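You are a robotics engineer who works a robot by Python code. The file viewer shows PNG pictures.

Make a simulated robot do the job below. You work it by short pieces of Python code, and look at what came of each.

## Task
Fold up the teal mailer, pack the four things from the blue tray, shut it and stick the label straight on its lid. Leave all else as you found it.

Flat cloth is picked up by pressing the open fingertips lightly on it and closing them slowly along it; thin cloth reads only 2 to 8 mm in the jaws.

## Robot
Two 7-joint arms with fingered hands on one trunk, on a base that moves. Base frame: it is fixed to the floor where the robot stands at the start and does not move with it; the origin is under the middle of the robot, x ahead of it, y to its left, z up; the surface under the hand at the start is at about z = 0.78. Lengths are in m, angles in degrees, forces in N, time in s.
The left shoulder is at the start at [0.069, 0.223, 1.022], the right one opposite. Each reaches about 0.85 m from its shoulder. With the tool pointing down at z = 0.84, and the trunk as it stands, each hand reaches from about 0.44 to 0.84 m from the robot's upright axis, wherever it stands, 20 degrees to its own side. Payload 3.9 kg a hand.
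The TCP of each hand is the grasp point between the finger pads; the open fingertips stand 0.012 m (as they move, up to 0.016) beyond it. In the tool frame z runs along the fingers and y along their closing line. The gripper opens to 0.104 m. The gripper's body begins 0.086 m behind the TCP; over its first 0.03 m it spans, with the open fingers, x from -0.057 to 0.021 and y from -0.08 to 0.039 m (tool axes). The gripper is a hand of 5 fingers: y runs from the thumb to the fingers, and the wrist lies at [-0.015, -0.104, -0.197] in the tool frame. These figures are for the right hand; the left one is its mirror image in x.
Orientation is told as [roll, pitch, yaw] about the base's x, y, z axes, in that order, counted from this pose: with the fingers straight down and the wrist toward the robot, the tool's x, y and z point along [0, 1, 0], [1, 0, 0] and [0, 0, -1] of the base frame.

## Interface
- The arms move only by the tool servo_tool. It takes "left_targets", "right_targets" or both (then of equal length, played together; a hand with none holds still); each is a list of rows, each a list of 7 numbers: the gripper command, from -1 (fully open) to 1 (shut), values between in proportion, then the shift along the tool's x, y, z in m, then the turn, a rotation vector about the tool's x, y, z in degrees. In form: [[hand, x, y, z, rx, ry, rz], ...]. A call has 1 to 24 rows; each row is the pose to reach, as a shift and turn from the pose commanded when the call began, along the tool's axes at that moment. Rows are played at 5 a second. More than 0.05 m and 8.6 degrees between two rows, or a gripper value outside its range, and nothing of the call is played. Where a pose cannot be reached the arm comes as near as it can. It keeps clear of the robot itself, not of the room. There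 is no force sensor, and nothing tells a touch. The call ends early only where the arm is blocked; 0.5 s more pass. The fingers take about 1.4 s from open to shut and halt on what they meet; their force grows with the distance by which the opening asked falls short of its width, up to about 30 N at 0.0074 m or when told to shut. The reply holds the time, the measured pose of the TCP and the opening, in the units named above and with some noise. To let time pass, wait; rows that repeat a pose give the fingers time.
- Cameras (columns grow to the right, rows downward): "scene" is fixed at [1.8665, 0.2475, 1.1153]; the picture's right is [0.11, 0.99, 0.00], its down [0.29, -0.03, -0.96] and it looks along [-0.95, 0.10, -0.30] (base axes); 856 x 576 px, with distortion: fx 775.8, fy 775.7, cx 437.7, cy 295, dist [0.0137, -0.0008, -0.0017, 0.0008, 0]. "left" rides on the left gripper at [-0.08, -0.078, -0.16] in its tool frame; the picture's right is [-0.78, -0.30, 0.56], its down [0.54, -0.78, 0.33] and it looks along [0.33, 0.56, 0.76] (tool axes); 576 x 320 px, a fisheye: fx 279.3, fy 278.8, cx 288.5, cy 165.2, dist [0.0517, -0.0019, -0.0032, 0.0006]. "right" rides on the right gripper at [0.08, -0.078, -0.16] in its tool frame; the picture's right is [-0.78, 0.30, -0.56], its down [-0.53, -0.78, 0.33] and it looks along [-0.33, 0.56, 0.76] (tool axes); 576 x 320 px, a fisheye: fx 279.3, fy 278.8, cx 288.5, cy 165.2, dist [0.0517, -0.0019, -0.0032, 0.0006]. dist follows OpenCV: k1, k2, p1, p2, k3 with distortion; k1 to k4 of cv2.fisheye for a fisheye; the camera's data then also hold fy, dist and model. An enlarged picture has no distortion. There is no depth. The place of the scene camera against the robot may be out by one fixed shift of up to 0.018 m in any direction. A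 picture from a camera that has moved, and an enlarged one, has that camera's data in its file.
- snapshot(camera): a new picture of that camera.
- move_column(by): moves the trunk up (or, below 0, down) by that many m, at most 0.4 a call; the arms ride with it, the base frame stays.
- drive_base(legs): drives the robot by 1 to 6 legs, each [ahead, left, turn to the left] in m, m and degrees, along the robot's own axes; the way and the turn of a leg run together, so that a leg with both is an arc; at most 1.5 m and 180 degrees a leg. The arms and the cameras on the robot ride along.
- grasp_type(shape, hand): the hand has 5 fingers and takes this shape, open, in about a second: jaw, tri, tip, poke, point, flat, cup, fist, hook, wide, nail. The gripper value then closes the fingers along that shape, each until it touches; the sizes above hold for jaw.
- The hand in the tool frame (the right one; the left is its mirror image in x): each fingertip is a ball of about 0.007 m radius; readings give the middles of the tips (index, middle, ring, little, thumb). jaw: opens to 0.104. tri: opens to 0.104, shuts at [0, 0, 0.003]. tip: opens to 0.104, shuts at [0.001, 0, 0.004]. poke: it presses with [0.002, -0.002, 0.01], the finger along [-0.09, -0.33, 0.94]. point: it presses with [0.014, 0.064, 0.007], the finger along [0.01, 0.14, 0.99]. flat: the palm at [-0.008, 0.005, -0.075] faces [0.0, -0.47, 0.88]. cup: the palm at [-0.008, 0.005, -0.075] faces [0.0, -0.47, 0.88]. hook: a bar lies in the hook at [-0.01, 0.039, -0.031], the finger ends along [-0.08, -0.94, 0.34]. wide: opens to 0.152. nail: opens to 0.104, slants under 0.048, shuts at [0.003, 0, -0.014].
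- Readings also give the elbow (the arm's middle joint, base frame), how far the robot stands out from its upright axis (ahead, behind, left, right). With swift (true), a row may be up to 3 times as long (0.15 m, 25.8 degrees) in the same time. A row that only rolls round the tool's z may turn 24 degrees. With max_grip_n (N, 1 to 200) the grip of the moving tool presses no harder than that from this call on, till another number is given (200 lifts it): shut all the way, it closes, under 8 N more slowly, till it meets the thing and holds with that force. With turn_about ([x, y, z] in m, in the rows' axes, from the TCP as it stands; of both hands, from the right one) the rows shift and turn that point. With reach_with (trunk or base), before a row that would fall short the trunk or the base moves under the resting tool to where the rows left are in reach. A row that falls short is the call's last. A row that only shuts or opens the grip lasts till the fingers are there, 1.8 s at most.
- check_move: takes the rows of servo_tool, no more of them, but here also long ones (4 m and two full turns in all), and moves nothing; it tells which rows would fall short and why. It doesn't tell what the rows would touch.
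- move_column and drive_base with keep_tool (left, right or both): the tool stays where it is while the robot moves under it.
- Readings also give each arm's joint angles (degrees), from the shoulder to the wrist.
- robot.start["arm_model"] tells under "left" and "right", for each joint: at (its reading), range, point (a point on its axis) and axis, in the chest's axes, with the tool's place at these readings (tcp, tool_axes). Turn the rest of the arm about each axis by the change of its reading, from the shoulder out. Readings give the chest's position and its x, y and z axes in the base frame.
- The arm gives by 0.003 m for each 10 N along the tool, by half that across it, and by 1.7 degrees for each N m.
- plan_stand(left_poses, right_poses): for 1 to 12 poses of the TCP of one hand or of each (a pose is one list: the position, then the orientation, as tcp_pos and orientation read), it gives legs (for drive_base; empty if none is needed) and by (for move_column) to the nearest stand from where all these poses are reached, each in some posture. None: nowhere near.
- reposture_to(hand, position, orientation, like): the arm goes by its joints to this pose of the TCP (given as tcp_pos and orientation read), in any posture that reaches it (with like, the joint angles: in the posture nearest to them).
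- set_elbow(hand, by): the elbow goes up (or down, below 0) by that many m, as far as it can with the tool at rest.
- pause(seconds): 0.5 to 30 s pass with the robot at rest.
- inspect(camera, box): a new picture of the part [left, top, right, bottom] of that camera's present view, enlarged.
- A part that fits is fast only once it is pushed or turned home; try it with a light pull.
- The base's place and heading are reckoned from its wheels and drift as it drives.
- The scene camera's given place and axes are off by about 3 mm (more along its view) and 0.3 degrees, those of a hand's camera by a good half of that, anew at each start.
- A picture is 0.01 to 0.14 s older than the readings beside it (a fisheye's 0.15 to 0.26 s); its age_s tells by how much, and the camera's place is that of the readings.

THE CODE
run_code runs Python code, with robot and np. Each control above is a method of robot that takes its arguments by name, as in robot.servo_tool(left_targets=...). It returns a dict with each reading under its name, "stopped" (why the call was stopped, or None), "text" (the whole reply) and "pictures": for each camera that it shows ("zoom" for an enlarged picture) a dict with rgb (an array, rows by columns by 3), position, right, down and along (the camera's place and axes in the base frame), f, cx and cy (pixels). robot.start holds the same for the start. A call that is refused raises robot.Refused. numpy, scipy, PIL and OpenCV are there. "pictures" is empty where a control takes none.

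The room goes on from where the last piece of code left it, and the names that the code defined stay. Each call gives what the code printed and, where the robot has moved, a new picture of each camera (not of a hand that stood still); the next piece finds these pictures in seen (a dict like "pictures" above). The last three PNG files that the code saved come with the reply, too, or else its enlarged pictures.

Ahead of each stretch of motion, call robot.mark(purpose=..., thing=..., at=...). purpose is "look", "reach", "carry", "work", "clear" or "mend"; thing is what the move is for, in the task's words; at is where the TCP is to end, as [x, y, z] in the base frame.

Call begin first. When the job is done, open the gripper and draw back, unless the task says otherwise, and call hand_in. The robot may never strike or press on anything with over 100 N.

Request:
begin()

```text
The code runs in /workdir/runs/start0.
time: 0.0
left_tcp_pos: [0.365, 0.4014, 0.9319]
left_orientation: [-0.1, 0.1, 0.0]
left_width: 0.1035
left_shape: jaw
left_fingertips: [[-0.0063, 0.0577, 0.0028], [0.0114, 0.0586, 0.004], [0.0285, 0.0605, 0.0001], [0.0439, 0.057, -0.019], [0.0005, -0.0583, 0.0018]]
left_joint angles: [9.8, 69.3, 43.5, 132.5, 79.6, -102.5, 27.5]
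left_elbow: [0.0802, 0.534, 0.917]
right_tcp_pos: [0.6033, 0.0045, 0.9632]
right_orientation: [-0.2, 0.1, 0.0]
right_width: 0.1033
right_shape: jaw
right_fingertips: [[0.0064, 0.0578, 0.003], [-0.0117, 0.059, 0.0049], [-0.0278, 0.0591, -0.0009], [-0.0426, 0.0572, -0.0184], [0.0001, -0.0591, 0.0016]]
right_joint angles: [112.3, 13.9, -79.1, 83.4, -116.0, 90.7, -113.1]
right_elbow: [0.384, -0.2813, 1.0827]
trunk travel left (down, up): [-0.15, 0.241]
robot x, y, heading: [-0.002, -0.0001, 0.1]
stands out: [0.679, 0.432, 0.61, 0.349]
chest position: [0.0307, 0.0021, 1.03]
chest axes: [[0.9783, -0.0004, -0.2074], [0.0, 1.0, -0.0019], [0.2074, 0.0018, 0.9783]]
at 0 s; pictures: scene, right, left
```

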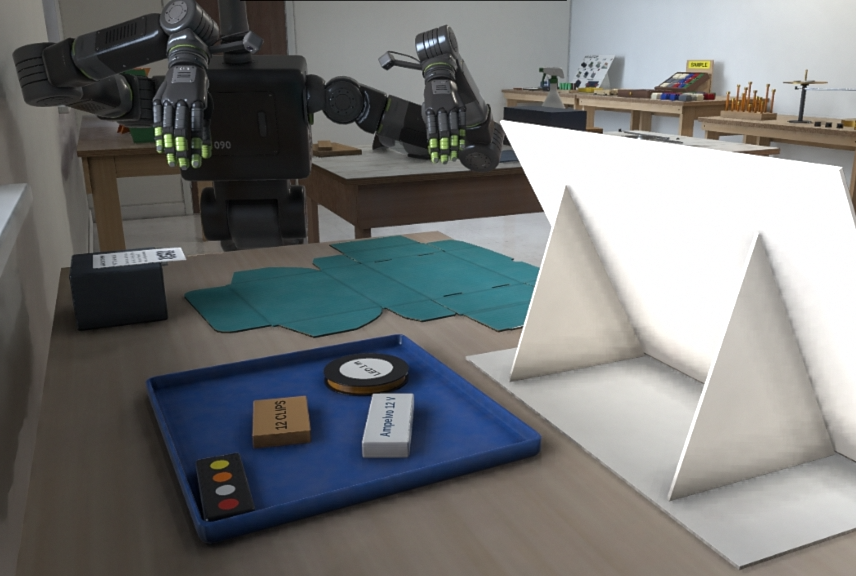

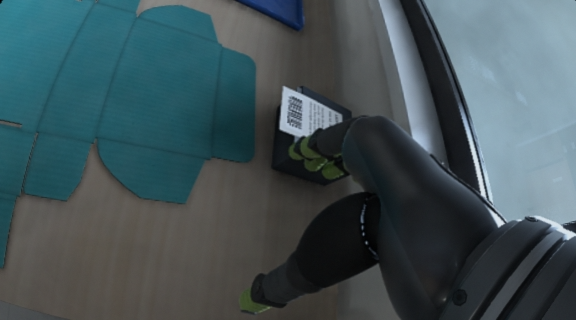

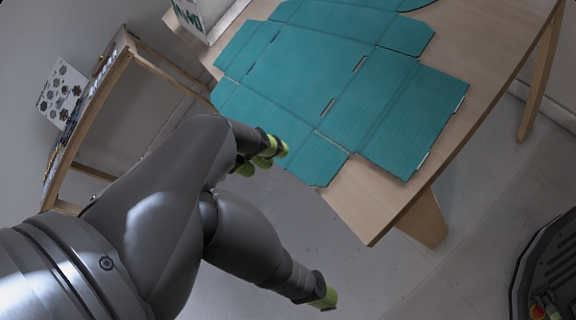

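```python
import json
from PIL import Image
print(robot.start.keys())
for k,v in robot.start.items():
    if k not in('pictures','text'): print(k, v)
for c,p in robot.start['pictures'].items():
    print(c,{k:(v if k!='rgb' else v.shape) for k,v in p.items()})
r=robot.inspect(camera='scene',box=[160,200,560,360]); Image.fromarray(r['pictures']['zoom']['rgb']).save('a.png')
print({k:(v if k!='rgb' else v.shape) for k,v in r['pictures']['zoom'].items()})
r=robot.inspect(camera='scene',box=[130,310,560,570]); Image.fromarray(r['pictures']['zoom']['rgb']).save('b.png')
r=robot.inspect(camera='scene',box=[50,220,230,350]); Image.fromarray(r['pictures']['zoom']['rgb']).save('c.png')
```

```text
dict_keys(['stopped', 'text', 'time', 'left_tcp_pos', 'left_orientation', 'left_width', 'left_shape', 'left_fingertips', 'left_joint angles', 'left_elbow', 'right_tcp_pos', 'right_orientation', 'right_width', 'right_shape', 'right_fingertips', 'right_joint angles', 'right_elbow', 'trunk travel left (down, up)', 'robot x, y, heading', 'stands out', 'chest position', 'chest axes', 'pictures', 'arm_model'])
stopped None
time 0.0
left_tcp_pos [0.365, 0.4014, 0.9319]
left_orientation [-0.1, 0.1, 0.0]
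left_width 0.1035
left_shape jaw
left_fingertips [[-0.0063, 0.0577, 0.0028], [0.0114, 0.0586, 0.004], [0.0285, 0.0605, 0.0001], [0.0439, 0.057, -0.019], [0.0005, -0.0583, 0.0018]]
left_joint angles [9.8, 69.3, 43.5, 132.5, 79.6, -102.5, 27.5]
left_elbow [0.0802, 0.534, 0.917]
right_tcp_pos [0.6033, 0.0045, 0.9632]
right_orientation [-0.2, 0.1, 0.0]
right_width 0.1033
right_shape jaw
right_fingertips [[0.0064, 0.0578, 0.003], [-0.0117, 0.059, 0.0049], [-0.0278, 0.0591, -0.0009], [-0.0426, 0.0572, -0.0184], [0.0001, -0.0591, 0.0016]]
right_joint angles [112.3, 13.9, -79.1, 83.4, -116.0, 90.7, -113.1]
right_elbow [0.384, -0.2813, 1.0827]
trunk travel left (down, up) [-0.15, 0.241]
robot x, y, heading [-0.002, -0.0001, 0.1]
stands out [0.679, 0.432, 0.61, 0.349]
chest position [0.0307, 0.0021, 1.03]
chest axes [[0.9783, -0.0004, -0.2074], [0.0, 1.0, -0.0019], [0.2074, 0.0018, 0.9783]]
arm_model {'left': {'at': [9.77, 69.27, 43.46, 132.46, 79.64, -102.46, 27.52], 'range': [[-66.0, 170.0], [-23.0, 147.0], [-147.0, 147.0], [2.0, 144.0], [-164.0, 164.0], [-115.0, 115.0], [-172.0, 172.0]], 'point': [[0.0381, 0.1516, 0.0006], [0.0381, 0.2211, 0.0008], [0.044, 0.3131, -0.0333], [0.0699, 0.5326, -0.0978], [0.1182, 0.5058, -0.0158], [0.2016, 0.4127, 0.1475], [0.2431, 0.4128, 0.1114]], 'axis': [[0.0004, -1.0, -0.0018], [0.9852, 0.0001, 0.1714], [-0.0603, -0.9359, 0.3471], [0.7942, -0.2556, -0.5513], [-0.4054, 0.453, -0.794], [-0.3025, -0.8861, -0.3511], [-0.7548, -0.0022, 0.6559]], 'slides': [False, False, False, False, False, False, False], 'tcp': [0.3448, 0.3982, -0.0238], 'tool_axes': [[-0.0006, 1.0, 0.0027], [0.9781, 0.0, 0.2081], [0.2081, 0.0028, -0.9781]]}, 'right': {'at': [112.34, 13.93, -79.09, 83.43, -116.0, 90.73, -113.13], 'range': [[-66.0, 170.0], [-23.0, 147.0], [-147.0,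 147.0], [2.0, 144.0], [-164.0, 164.0], [-115.0, 115.0], [-172.0, 172.0]], 'point': [[0.0382, -0.1555, 0.0001], [0.0382, -0.225, -0.0001], [0.1264, -0.2487, 0.0363], [0.3351, -0.2849, 0.1265], [0.3766, -0.203, 0.163], [0.4275, -0.014, 0.2262], [0.469, -0.0139, 0.1901]], 'axis': [[0.0004, -1.0, -0.0018], [0.3816, 0.0018, -0.9243], [0.8972, -0.2411, 0.37], [-0.4168, -0.1855, 0.8899], [0.2476, 0.9188, 0.3075], [-0.6034, 0.3945, -0.693], [0.7547, 0.0022, -0.656]], 'slides': [False, False, False, False, False, False, False], 'tcp': [0.5706, 0.0015, 0.055], 'tool_axes': [[-0.0004, 1.0, 0.0028], [0.9781, -0.0002, 0.208], [0.208, 0.0028, -0.9781]]}}
scene {'position': array([1.8665, 0.2475, 1.1153]), 'right': array([0.1063, 0.9943, 0.    ]), 'down': array([ 0.2938, -0.0314, -0.9553]), 'along': array([-0.9499,  0.1015, -0.2955]), 'f': 775.8, 'cx': 437.7, 'cy': 295.0, 'fy': 775.7, 'dist': array([ 0.0137, -0.0008, -0.0017,  0.0008,  0.    ]), 'model': 'radial', 'age_s': 0.087, 'rgb': (576, 856, 3)}
right {'position': array([0.5248, 0.0862, 1.1235]), 'right': array([ 0.2962, -0.775 ,  0.5582]), 'down': array([-0.777 , -0.5354, -0.3311]), 'along': array([ 0.5555, -0.3357, -0.7607]), 'f': 279.3, 'cx': 288.5, 'cy': 165.2, 'fy': 278.8, 'dist': array([ 0.0517, -0.0019, -0.0032,  0.0006]), 'model': 'fisheye', 'age_s': 0.238, 'rgb': (320, 576, 3)}
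left {'position': array([0.2882, 0.3209, 1.0924]), 'right': array([-0.2944, -0.7783, -0.5546]), 'down': array([-0.7772,  0.5327, -0.335 ]), 'along': array([ 0.5561,  0.3323, -0.7617]), 'f': 279.3, 'cx': 288.5, 'cy': 165.2, 'fy': 278.8, 'dist': array([ 0.0517, -0.0019, -0.0032,  0.0006]), 'model': 'fisheye', 'age_s': 0.205, 'rgb': (320, 576, 3)}
{'position': array([1.8665, 0.2475, 1.1153]), 'right': array([0.1063, 0.9943, 0.    ]), 'down': array([ 0.2938, -0.0314, -0.9553]), 'along': array([-0.9499,  0.1015, -0.2955]), 'f': 1661.5, 'cx': 594.2, 'cy': 319.3, 'age_s': 0.087, 'rgb': (575, 856, 3)}
at 0 s; pictures: a.png, b.png, c.png
```

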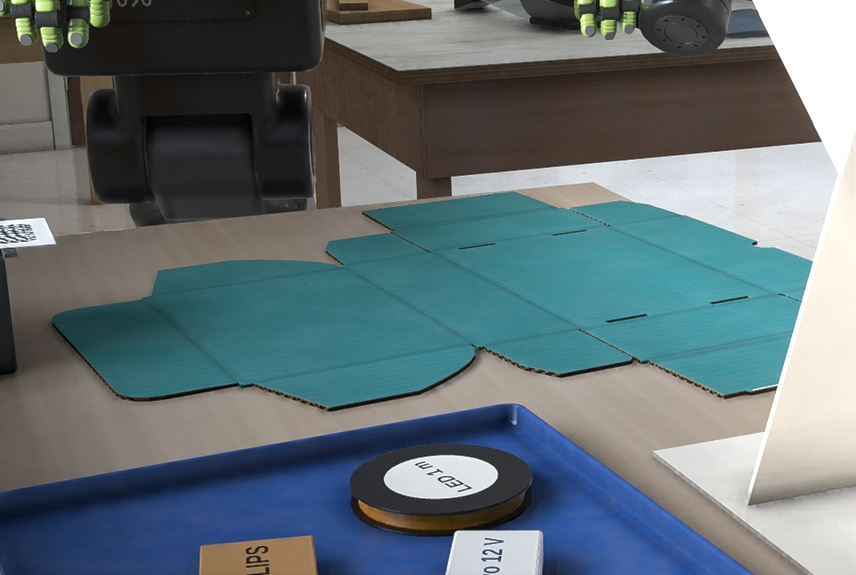

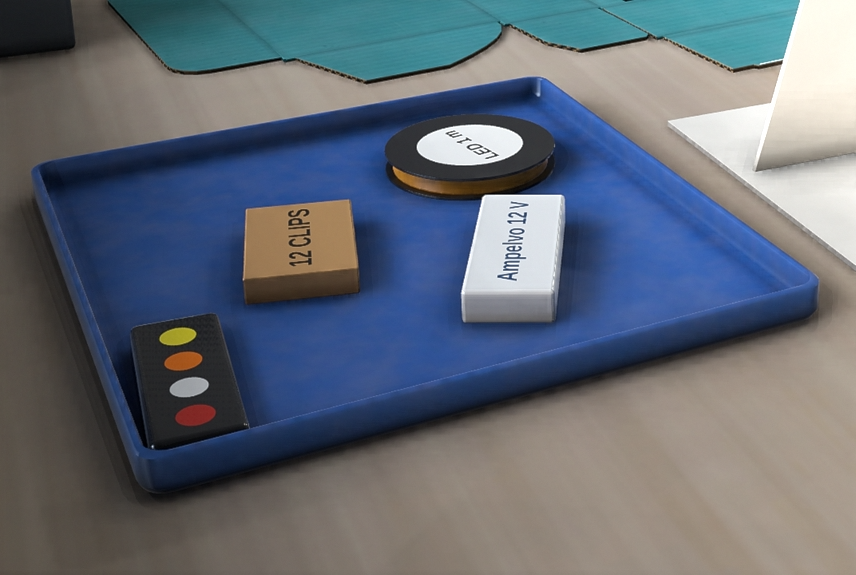

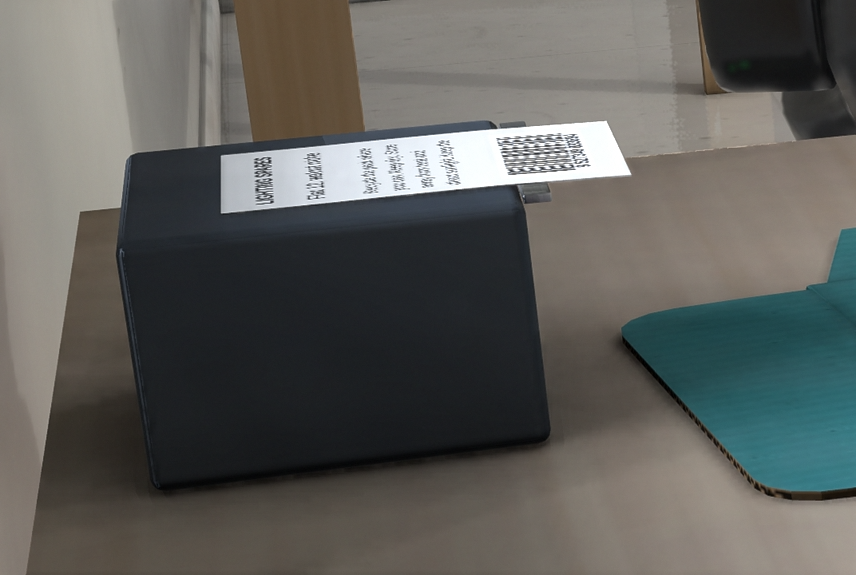

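```python
import cv2, time
from scipy.spatial.transform import Rotation as Rot
from PIL import ImageDraw
def proj(p,P):
    P=np.asarray(P,float); d=P-p['position']
    x=d@p['right'];y=d@p['down'];z=d@p['along']
    fy=p.get('fy',p['f'])
    m=p.get('model')
    if m=='fisheye':
        r=np.hypot(x,y); th=np.arctan2(r,z); k=p['dist']
        td=th*(1+k[0]*th**2+k[1]*th**4+k[2]*th**6+k[3]*th**8)
        s=td/np.maximum(r,1e-9); u=x*s; v=y*s
    else:
        zz=np.where(z>1e-4,z,1e-4)
        u=x/zz; v=y/zz
        if m=='radial':
            k1,k2,p1,p2,k3=p['dist']; r2=u*u+v*v; c=1+k1*r2+k2*r2**2+k3*r2**3
            u,v=u*c+2*p1*u*v+p2*(r2+2*u*u), v*c+p1*(r2+2*v*v)+2*p2*u*v
    return np.stack([p['f']*u+p['cx'],fy*v+p['cy']],-1)
def ray(p,uv):
    u=(uv[0]-p['cx'])/p['f']; v=(uv[1]-p['cy'])/p.get('fy',p['f'])
    m=p.get('model')
    if m=='fisheye':
        td=np.hypot(u,v); th=td; k=p['dist']
        for _ in range(20): th=td/(1+k[0]*th**2+k[1]*th**4+k[2]*th**6+k[3]*th**8)
        d=np.array([u/max(td,1e-9)*np.sin(th),v/max(td,1e-9)*np.sin(th),np.cos(th)])
    elif m=='radial':
        q=cv2.undistortPoints(np.array([[[u,v]]],float),np.eye(3),np.array(p['dist'],float))[0,0]
        d=np.array([q[0],q[1],1])
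    else: d=np.array([u,v,1.])
    d=d[0]*p['right']+d[1]*p['down']+d[2]*p['along']
    return d/np.linalg.norm(d)
def onz(p,uv,z):
    d=ray(p,uv); return p['position']+d*(z-p['position'][2])/d[2]
def tri(obs):
    A=np.zeros((3,3));b=np.zeros(3)
    for p,uv in obs:
        d=ray(p,uv);M=np.eye(3)-np.outer(d,d);A+=M;b+=M@p['position']
    X=np.linalg.solve(A,b)
    return X,[round(float(np.linalg.norm(np.cross(X-p['position'],ray(p,uv)))),4) for p,uv in obs]
def ortho(p,x0,x1,y0,y1,z,res=0.001,grid=0.05):
    # picture: up = +x, left = +y
    xs=np.arange(x1,x0,-res); ys=np.arange(y1,y0,-res)
    X,Y=np.meshgrid(xs,ys,indexing='ij')
    uv=proj(p,np.stack([X,Y,np.full_like(X,z)],-1)).astype(np.float32)
    im=cv2.remap(p['rgb'],uv[...,0],uv[...,1],cv2.INTER_CUBIC)
    if grid:
        im=im.copy()
        for gx in np.arange(np.ceil(x0/grid)*grid,x1,grid):
            r=int(round((x1-gx)/res)); 
            cv2.putText(im,'%.2f'%gx,(2,r-2),0,0.4,(255,255,0),1)
            for gy in np.arange(np.ceil(y0/grid)*grid,y1,grid):
                c=int(round((y1-gy)/res)); cv2.drawMarker(im,(c,r),(255,255,0),cv2.MARKER_CROSS,5,1)
        for gy in np.arange(np.ceil(y0/grid)*grid,y1,grid):
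            c=int(round((y1-gy)/res)); cv2.putText(im,'%.2f'%gy,(c-14,12),0,0.4,(255,255,0),1)
    return im
def save(im,n): Image.fromarray(im).save(n)
def zoom(cam,box,n=None):
    p=robot.inspect(camera=cam,box=list(box))['pictures']['zoom']
    if n: save(p['rgb'],n)
    return p
S0=robot.start['pictures']
zs=zoom('scene',[160,200,560,360])
save(ortho(zs,0.35,1.05,-0.25,0.6,0.783),'a.png')
save(ortho(S0['left'],0.35,1.05,-0.25,0.6,0.783),'b.png')
save(ortho(S0['right'],0.35,1.05,-0.25,0.6,0.783),'c.png')
```

```text
at 0 s; pictures: a.png, b.png, c.png
```

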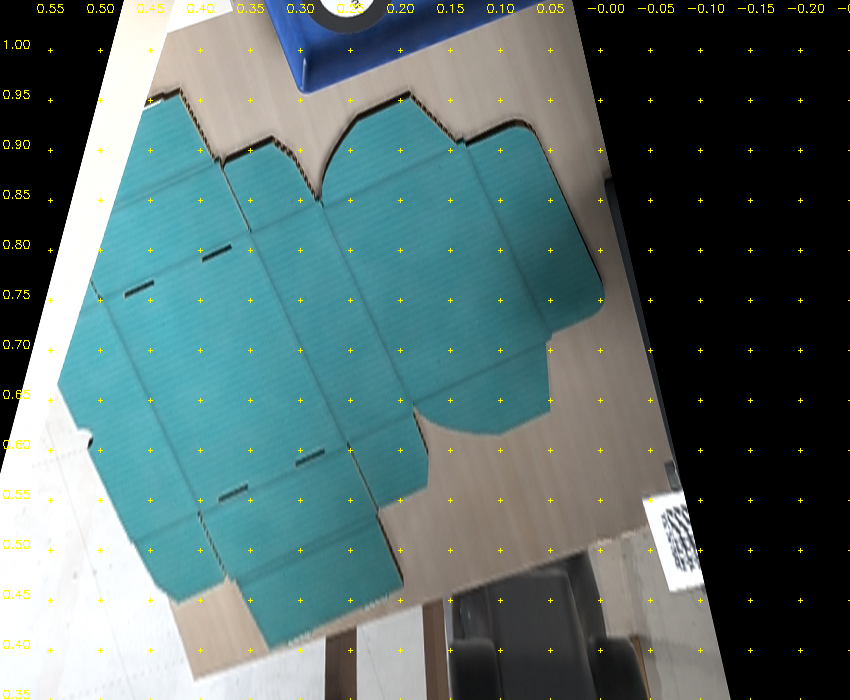

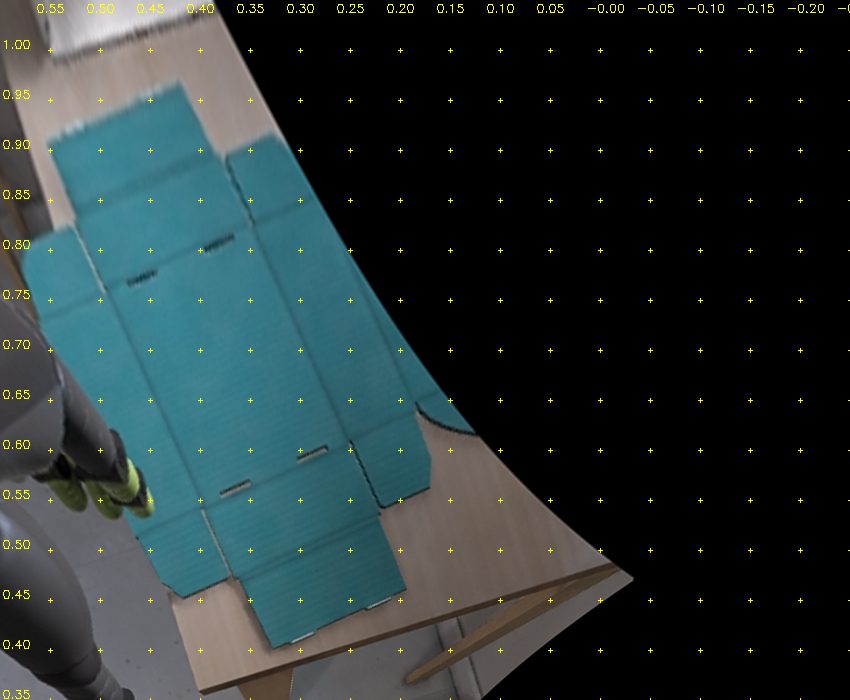

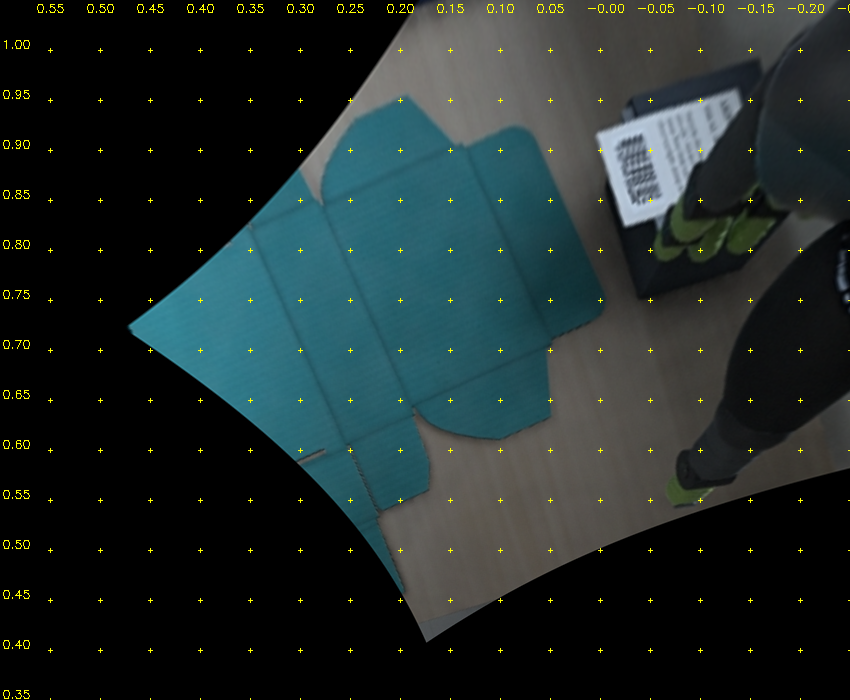

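```python
zl1=zoom('left',[200,0,480,200],'a.png')
zr1=zoom('right',[0,0,280,220],'b.png')
save(ortho(S0['scene'],0.3,1.6,-0.5,0.8,0.783,res=0.0015,grid=0.1),'c.png')
```

```text
at 0 s; pictures: a.png, b.png, c.png
```

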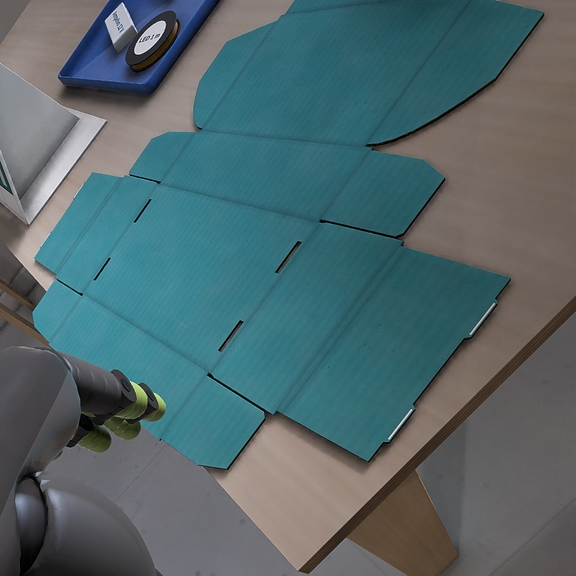

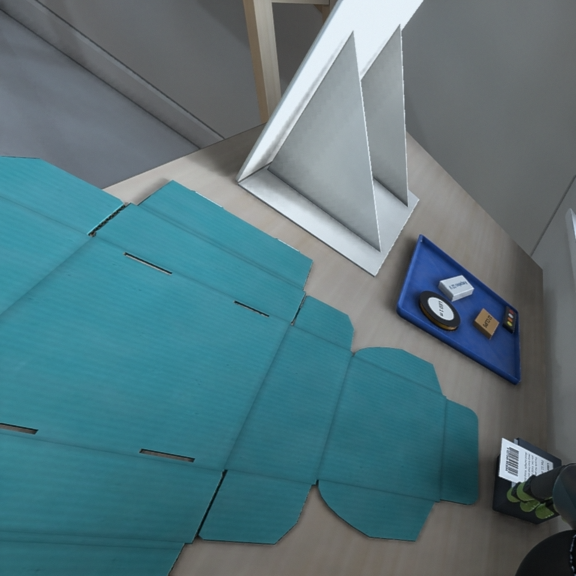

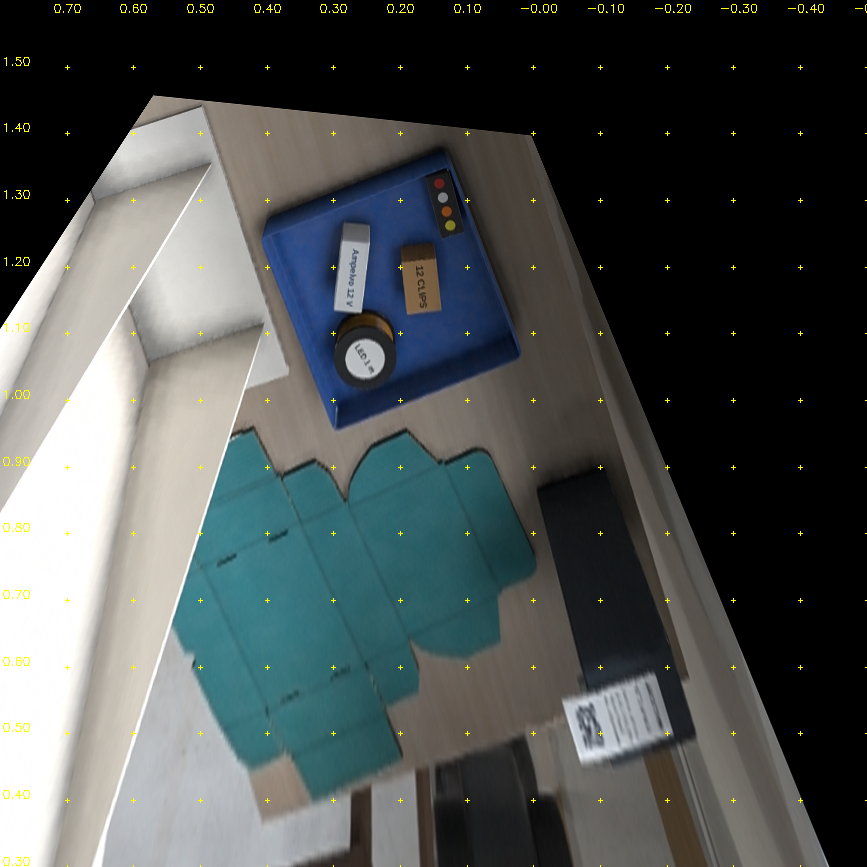

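```python
def orthoF(p,O,ang,a0,a1,b0,b1,z,res=0.0005,grid=0.02,lab=0.04):
    # frame: A axis at angle ang from base x (up in picture), B axis to its left
    A=np.array([np.cos(np.radians(ang)),np.sin(np.radians(ang))]);B=np.array([-A[1],A[0]])
    xs=np.arange(a1,a0,-res); ys=np.arange(b1,b0,-res)
    X,Y=np.meshgrid(xs,ys,indexing='ij')
    W=np.stack([O[0]+X*A[0]+Y*B[0],O[1]+X*A[1]+Y*B[1],np.full_like(X,z)],-1)
    uv=proj(p,W).astype(np.float32)
    im=cv2.remap(p['rgb'],uv[...,0],uv[...,1],cv2.INTER_CUBIC).copy()
    if grid:
        for gx in np.arange(np.ceil(a0/grid)*grid,a1,grid):
            r=int(round((a1-gx)/res)); 
            cv2.putText(im,'%d'%round(gx*1000),(2,r+3),0,0.35,(255,255,0),1)
            for gy in np.arange(np.ceil(b0/grid)*grid,b1,grid):
                c=int(round((b1-gy)/res)); cv2.circle(im,(c,r),1,(255,255,0),-1)
        for gy in np.arange(np.ceil(b0/lab)*lab,b1,lab):
            c=int(round((b1-gy)/res)); cv2.putText(im,'%d'%round(gy*1000),(c-10,10),0,0.35,(255,255,0),1)
    return im
O=np.array([0.682,0.372]);ang=24
save(orthoF(zl1,O,ang,-0.3,0.3,-0.4,0.18,0.783,res=0.0006),'a.png')
save(orthoF(zr1,O,ang,-0.3,0.3,-0.4,0.18,0.783,res=0.0006),'b.png')
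save(orthoF(zs,O,ang,-0.3,0.3,-0.4,0.18,0.783,res=0.0006),'c.png')
```

```text
at 0 s; pictures: a.png, b.png, c.png
```

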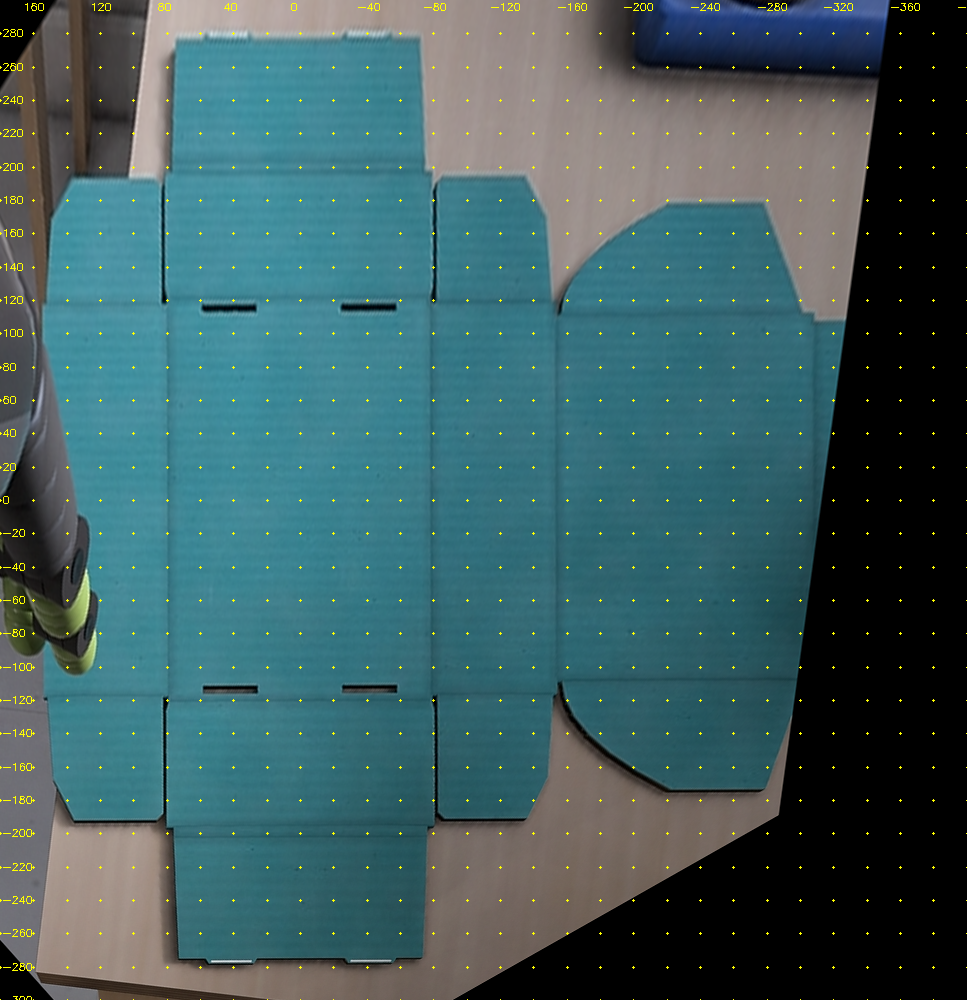

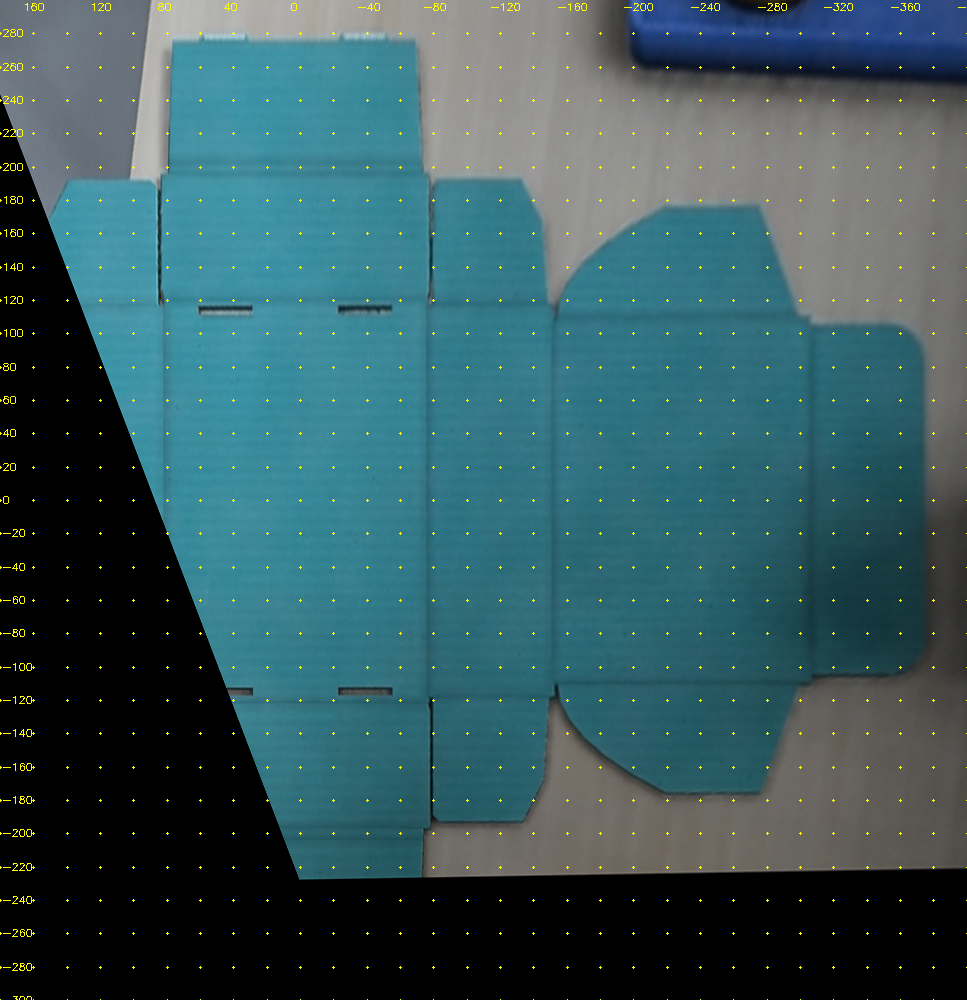

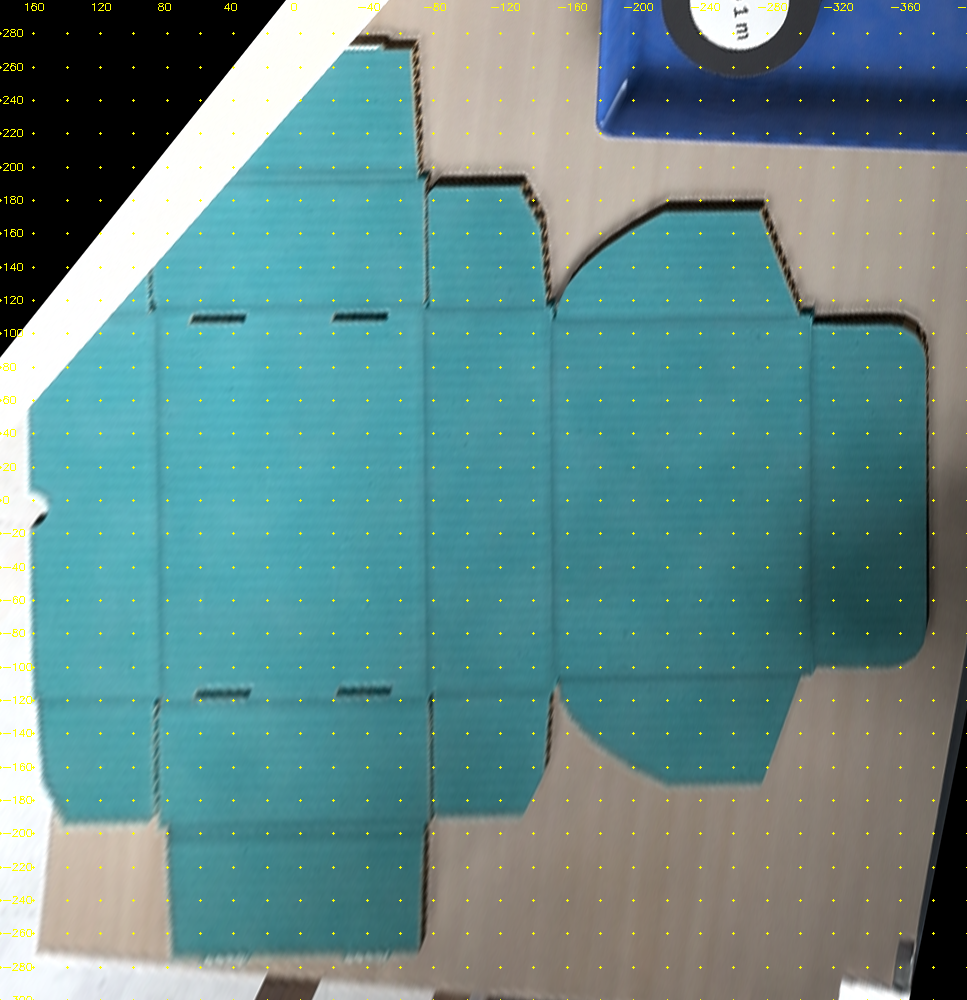

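```python
zoom('scene',[110,0,290,180],'a.png')
zoom('scene',[360,20,540,180],'b.png')
zoom('scene',[180,260,330,350],'c.png')
print(robot.start['text'])
```

```text
time: 0.0
left_tcp_pos: [0.365, 0.4014, 0.9319]
left_orientation: [-0.1, 0.1, 0.0]
left_width: 0.1035
left_shape: jaw
left_fingertips: [[-0.0063, 0.0577, 0.0028], [0.0114, 0.0586, 0.004], [0.0285, 0.0605, 0.0001], [0.0439, 0.057, -0.019], [0.0005, -0.0583, 0.0018]]
left_joint angles: [9.8, 69.3, 43.5, 132.5, 79.6, -102.5, 27.5]
left_elbow: [0.0802, 0.534, 0.917]
right_tcp_pos: [0.6033, 0.0045, 0.9632]
right_orientation: [-0.2, 0.1, 0.0]
right_width: 0.1033
right_shape: jaw
right_fingertips: [[0.0064, 0.0578, 0.003], [-0.0117, 0.059, 0.0049], [-0.0278, 0.0591, -0.0009], [-0.0426, 0.0572, -0.0184], [0.0001, -0.0591, 0.0016]]
right_joint angles: [112.3, 13.9, -79.1, 83.4, -116.0, 90.7, -113.1]
right_elbow: [0.384, -0.2813, 1.0827]
trunk travel left (down, up): [-0.15, 0.241]
robot x, y, heading: [-0.002, -0.0001, 0.1]
stands out: [0.679, 0.432, 0.61, 0.349]
chest position: [0.0307, 0.0021, 1.03]
chest axes: [[0.9783, -0.0004, -0.2074], [0.0, 1.0, -0.0019], [0.2074, 0.0018, 0.9783]]
at 0 s; pictures: a.png, b.png, c.png
```

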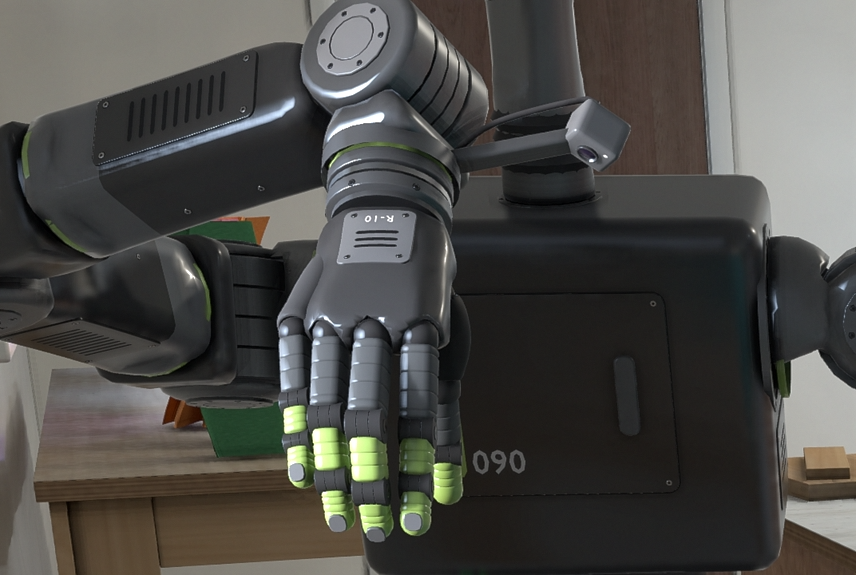

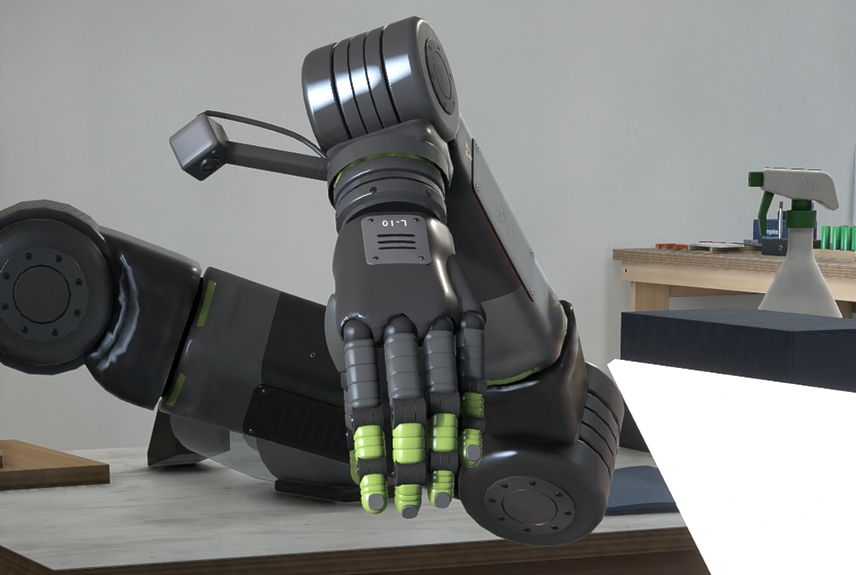

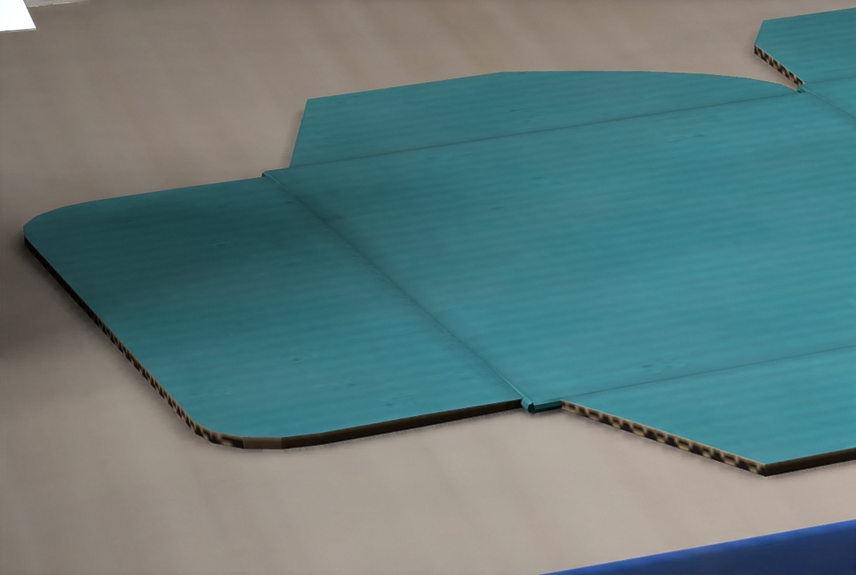

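```python
zoom('left',[0,0,260,260],'a.png')
zoom('left',[330,20,576,320],'b.png')
zoom('right',[220,0,576,320],'c.png')
```

```text
at 0 s; pictures: a.png, b.png, c.png
```

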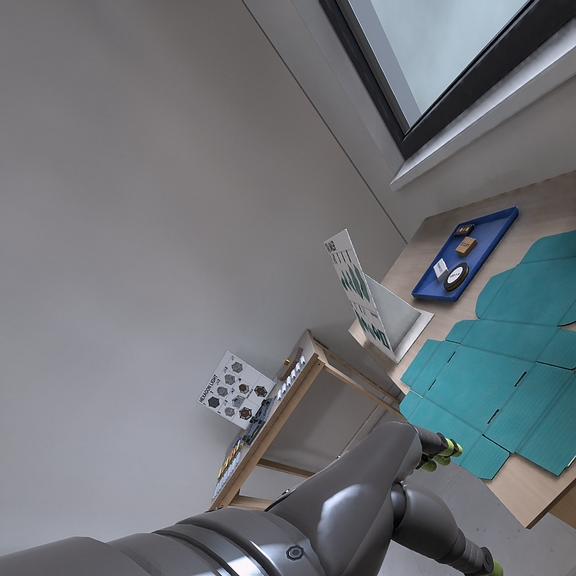

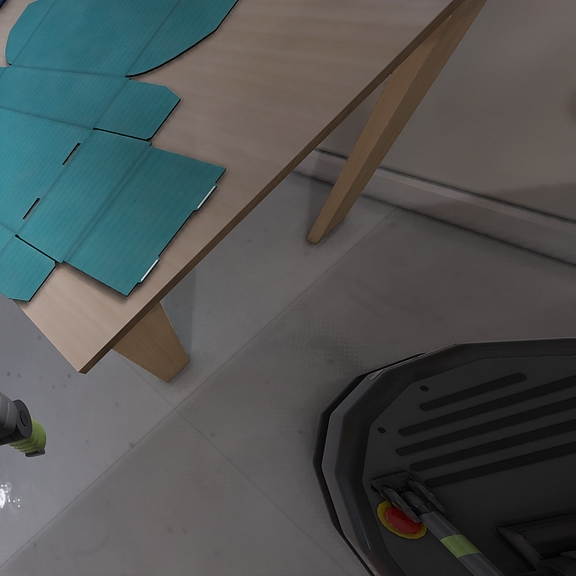

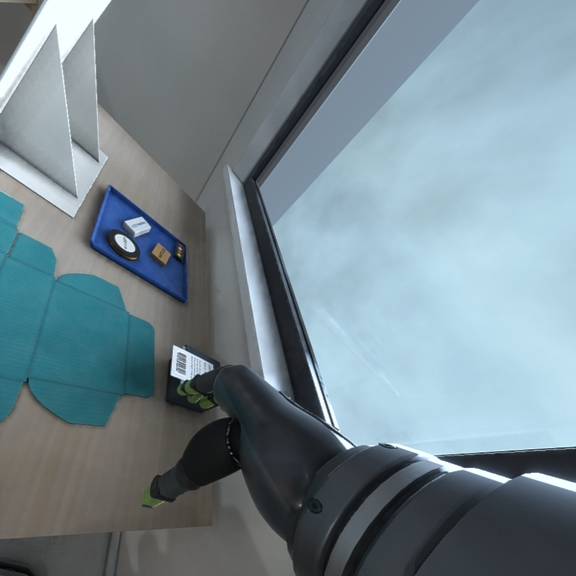

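```python
za=zoom('left',[0,0,260,260]);zb=zoom('left',[330,20,576,320]);zc=zoom('right',[220,0,576,320])
zd=zoom('left',[220,100,440,320])
save(ortho(S0['left'],-0.5,2.6,-0.8,2.3,0.0,res=0.004,grid=0.25),'a.png')
save(ortho(zr1,0.3,2.0,-0.5,1.2,0.78,res=0.002,grid=0.1),'b.png')
save(ortho(S0['scene'],-2.5,1.0,-1.5,2.5,0.0,res=0.005,grid=0.5),'c.png')
print('leg feet',onz(zb,(315,240),0),onz(zb,(178,375),0))
print('table corner',onz(zb,(79,371),0.78), onz(zb,(455,0),0.78))
for uv in [(313,460),(325,410),(355,378),(430,348),(575,340),(335,530),(362,575)]:
    print('base',uv,onz(zb,uv,0.1).round(3),onz(zb,uv,0.25).round(3))
# sign
print('sign top near',tri([(S0['scene'],(501,121)),(za,(324,243))]))
print('sign top far',tri([(S0['scene'],(841,168)),(za,(347,229))]))
print('sign base',onz(S0['scene'],(466,357),0.78),onz(S0['scene'],(740,568),0.78),onz(zr1,(238,181),0.78))
```

```text
leg feet [ 0.57099578 -0.13105216  0.        ] [0.40840309 0.34505462 0.        ]
table corner [0.35961783 0.40119702 0.78      ] [0.48075711 0.00966163 0.78      ]
base (313, 460) [0.157 0.216 0.1  ] [0.177 0.231 0.25 ]
base (325, 410) [0.228 0.138 0.1  ] [0.237 0.166 0.25 ]
base (355, 378) [0.262 0.057 0.1  ] [0.266 0.097 0.25 ]
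base (430, 348) [ 0.266 -0.071  0.1  ] [ 0.27  -0.012  0.25 ]
base (575, 340) [ 0.208 -0.217  0.1  ] [ 0.22  -0.136  0.25 ]
base (335, 530) [0.05  0.261 0.1  ] [0.086 0.27  0.25 ]
base (362, 575) [-0.015  0.27   0.1  ] [0.031 0.278 0.25 ]
sign top near (array([0.90638125, 0.43278932, 1.05172671]), [0.015, 0.015])
sign top far (array([1.52362653, 0.46504304, 1.0374705 ]), [0.028, 0.028])
sign base [1.03470227 0.36945462 0.78      ] [1.43859058 0.5006525  0.78      ] [0.99645927 0.55523136 0.78      ]
at 0 s; pictures: a.png, b.png, c.png
```

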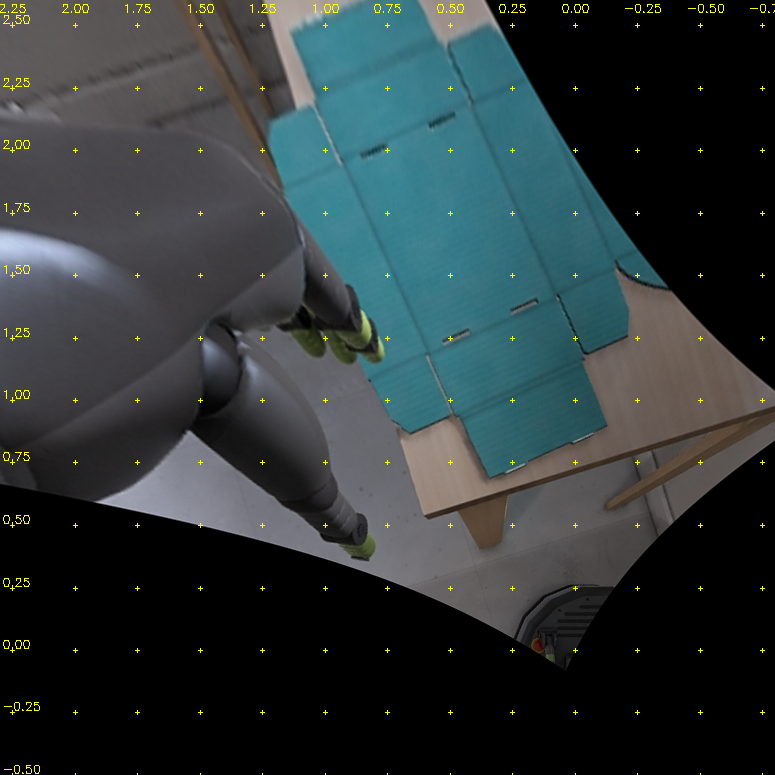

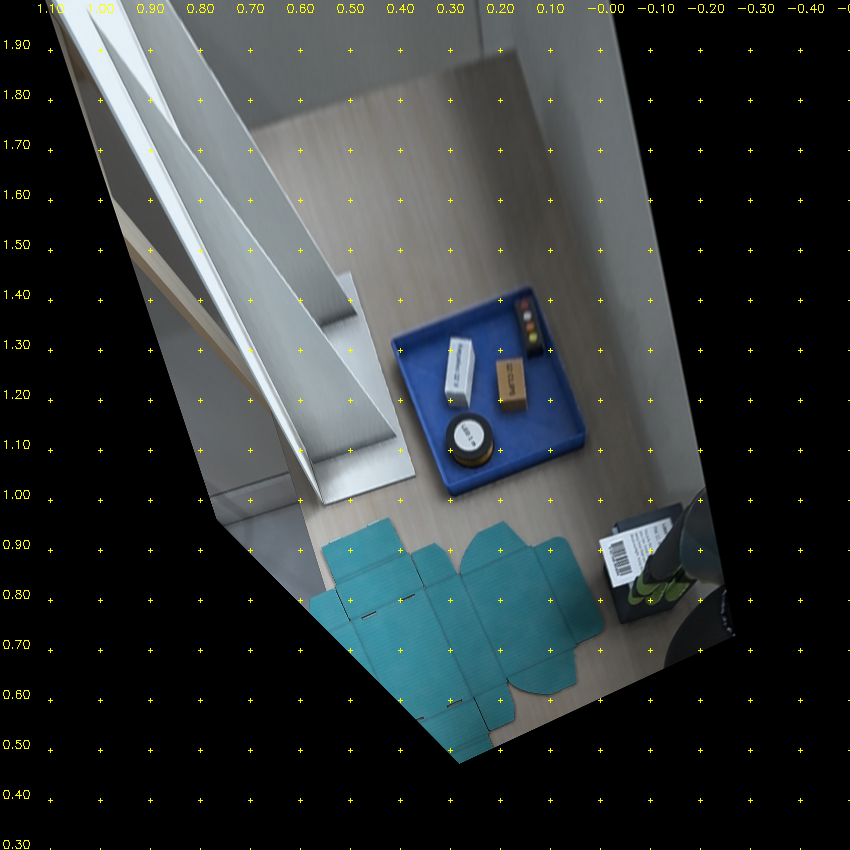

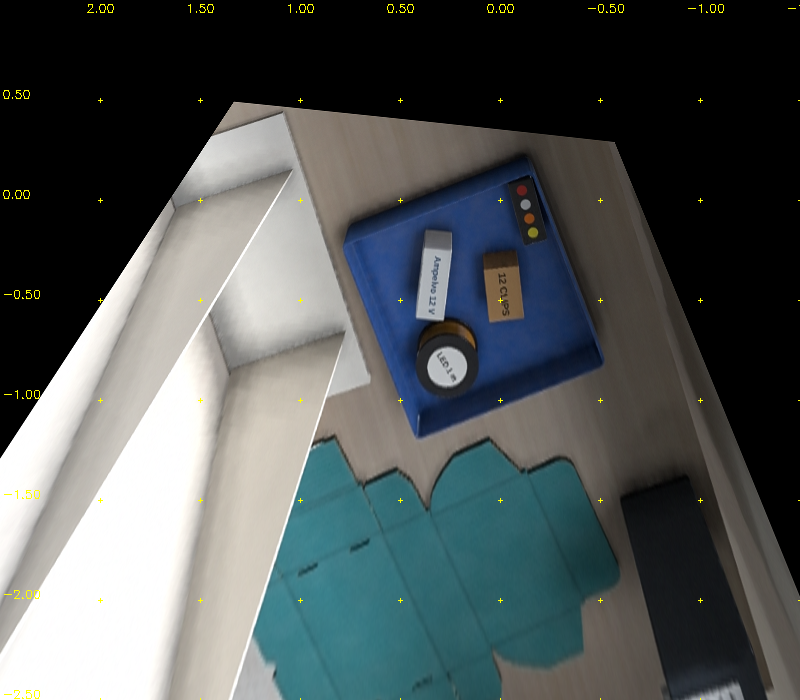

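```python
import inspect as _i
print([m for m in dir(robot) if not m.startswith('_')])
for pose in ([1.31,0.13,0.80,0,0,17],[1.31,0.13,0.80,0,-30,17],[1.31,0.13,0.80,0,30,17],[1.22,0.27,0.80,0,0,0],[1.09,0.25,0.8,0,0,0]):
    try:
        r=robot.plan_stand(right_poses=[pose]); print(pose,r['text'])
    except Exception as e: print(pose,e)
r=robot.check_move(right_targets=[[-1,0.1,0.5,0.15,0,0,0]]); print(r)
z1=zoom('left',[150,0,250,100],'a.png')
z2=zoom('right',[130,0,230,60],'b.png')
```

```text
['Refused', 'start']
[1.31, 0.13, 0.8, 0, 0, 17] legs: [[0.9, 0.75, 0.0]]
by: 0.0
[1.31, 0.13, 0.8, 0, -30, 17] legs: [[0.9, 0.75, 0.0]]
by: 0.0
[1.31, 0.13, 0.8, 0, 30, 17] legs: [[0.975, 0.75, 0.0]]
by: 0.0
[1.22, 0.27, 0.8, 0, 0, 0] legs: [[0.6, 0.675, 0.0]]
by: 0.0
[1.09, 0.25, 0.8, 0, 0, 0] legs: [[0.525, 0.675, 0.0]]
by: 0.0
{'stopped': None, 'text': 'right hand would fall short: row 1 (row 1: the arm is stretched; short by 0.375 m and 0.0 degrees; no clear posture reaches the last pose from here; it does with the base 0.45 m ahead and 0.0 to the left; with reach_with the robot looks for a place from which the rows are in reach)\nright fingertips at the last pose, as now bent (base frame): [[1.16, 0.11, 0.812], [1.161, 0.093, 0.811], [1.161, 0.076, 0.815], [1.159, 0.061, 0.834], [1.043, 0.104, 0.813]]', 'right hand would fall short': 'row 1 (row 1: the arm is stretched; short by 0.375 m and 0.0 degrees; no clear posture reaches the last pose from here; it does with the base 0.45 m ahead and 0.0 to the left; with reach_with the robot looks for a place from which the rows are in reach)', 'right fingertips at the last pose, as now bent (base frame)': [[1.16, 0.11, 0.812], [1.161, 0.093, 0.811], [1.161, 0.076, 0.815], [1.159, 0.061, 0.834], [1.043, 0.104, 0.813]], 'pictures':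 {}}
at 0 s; pictures: scene, a.png, b.png
```

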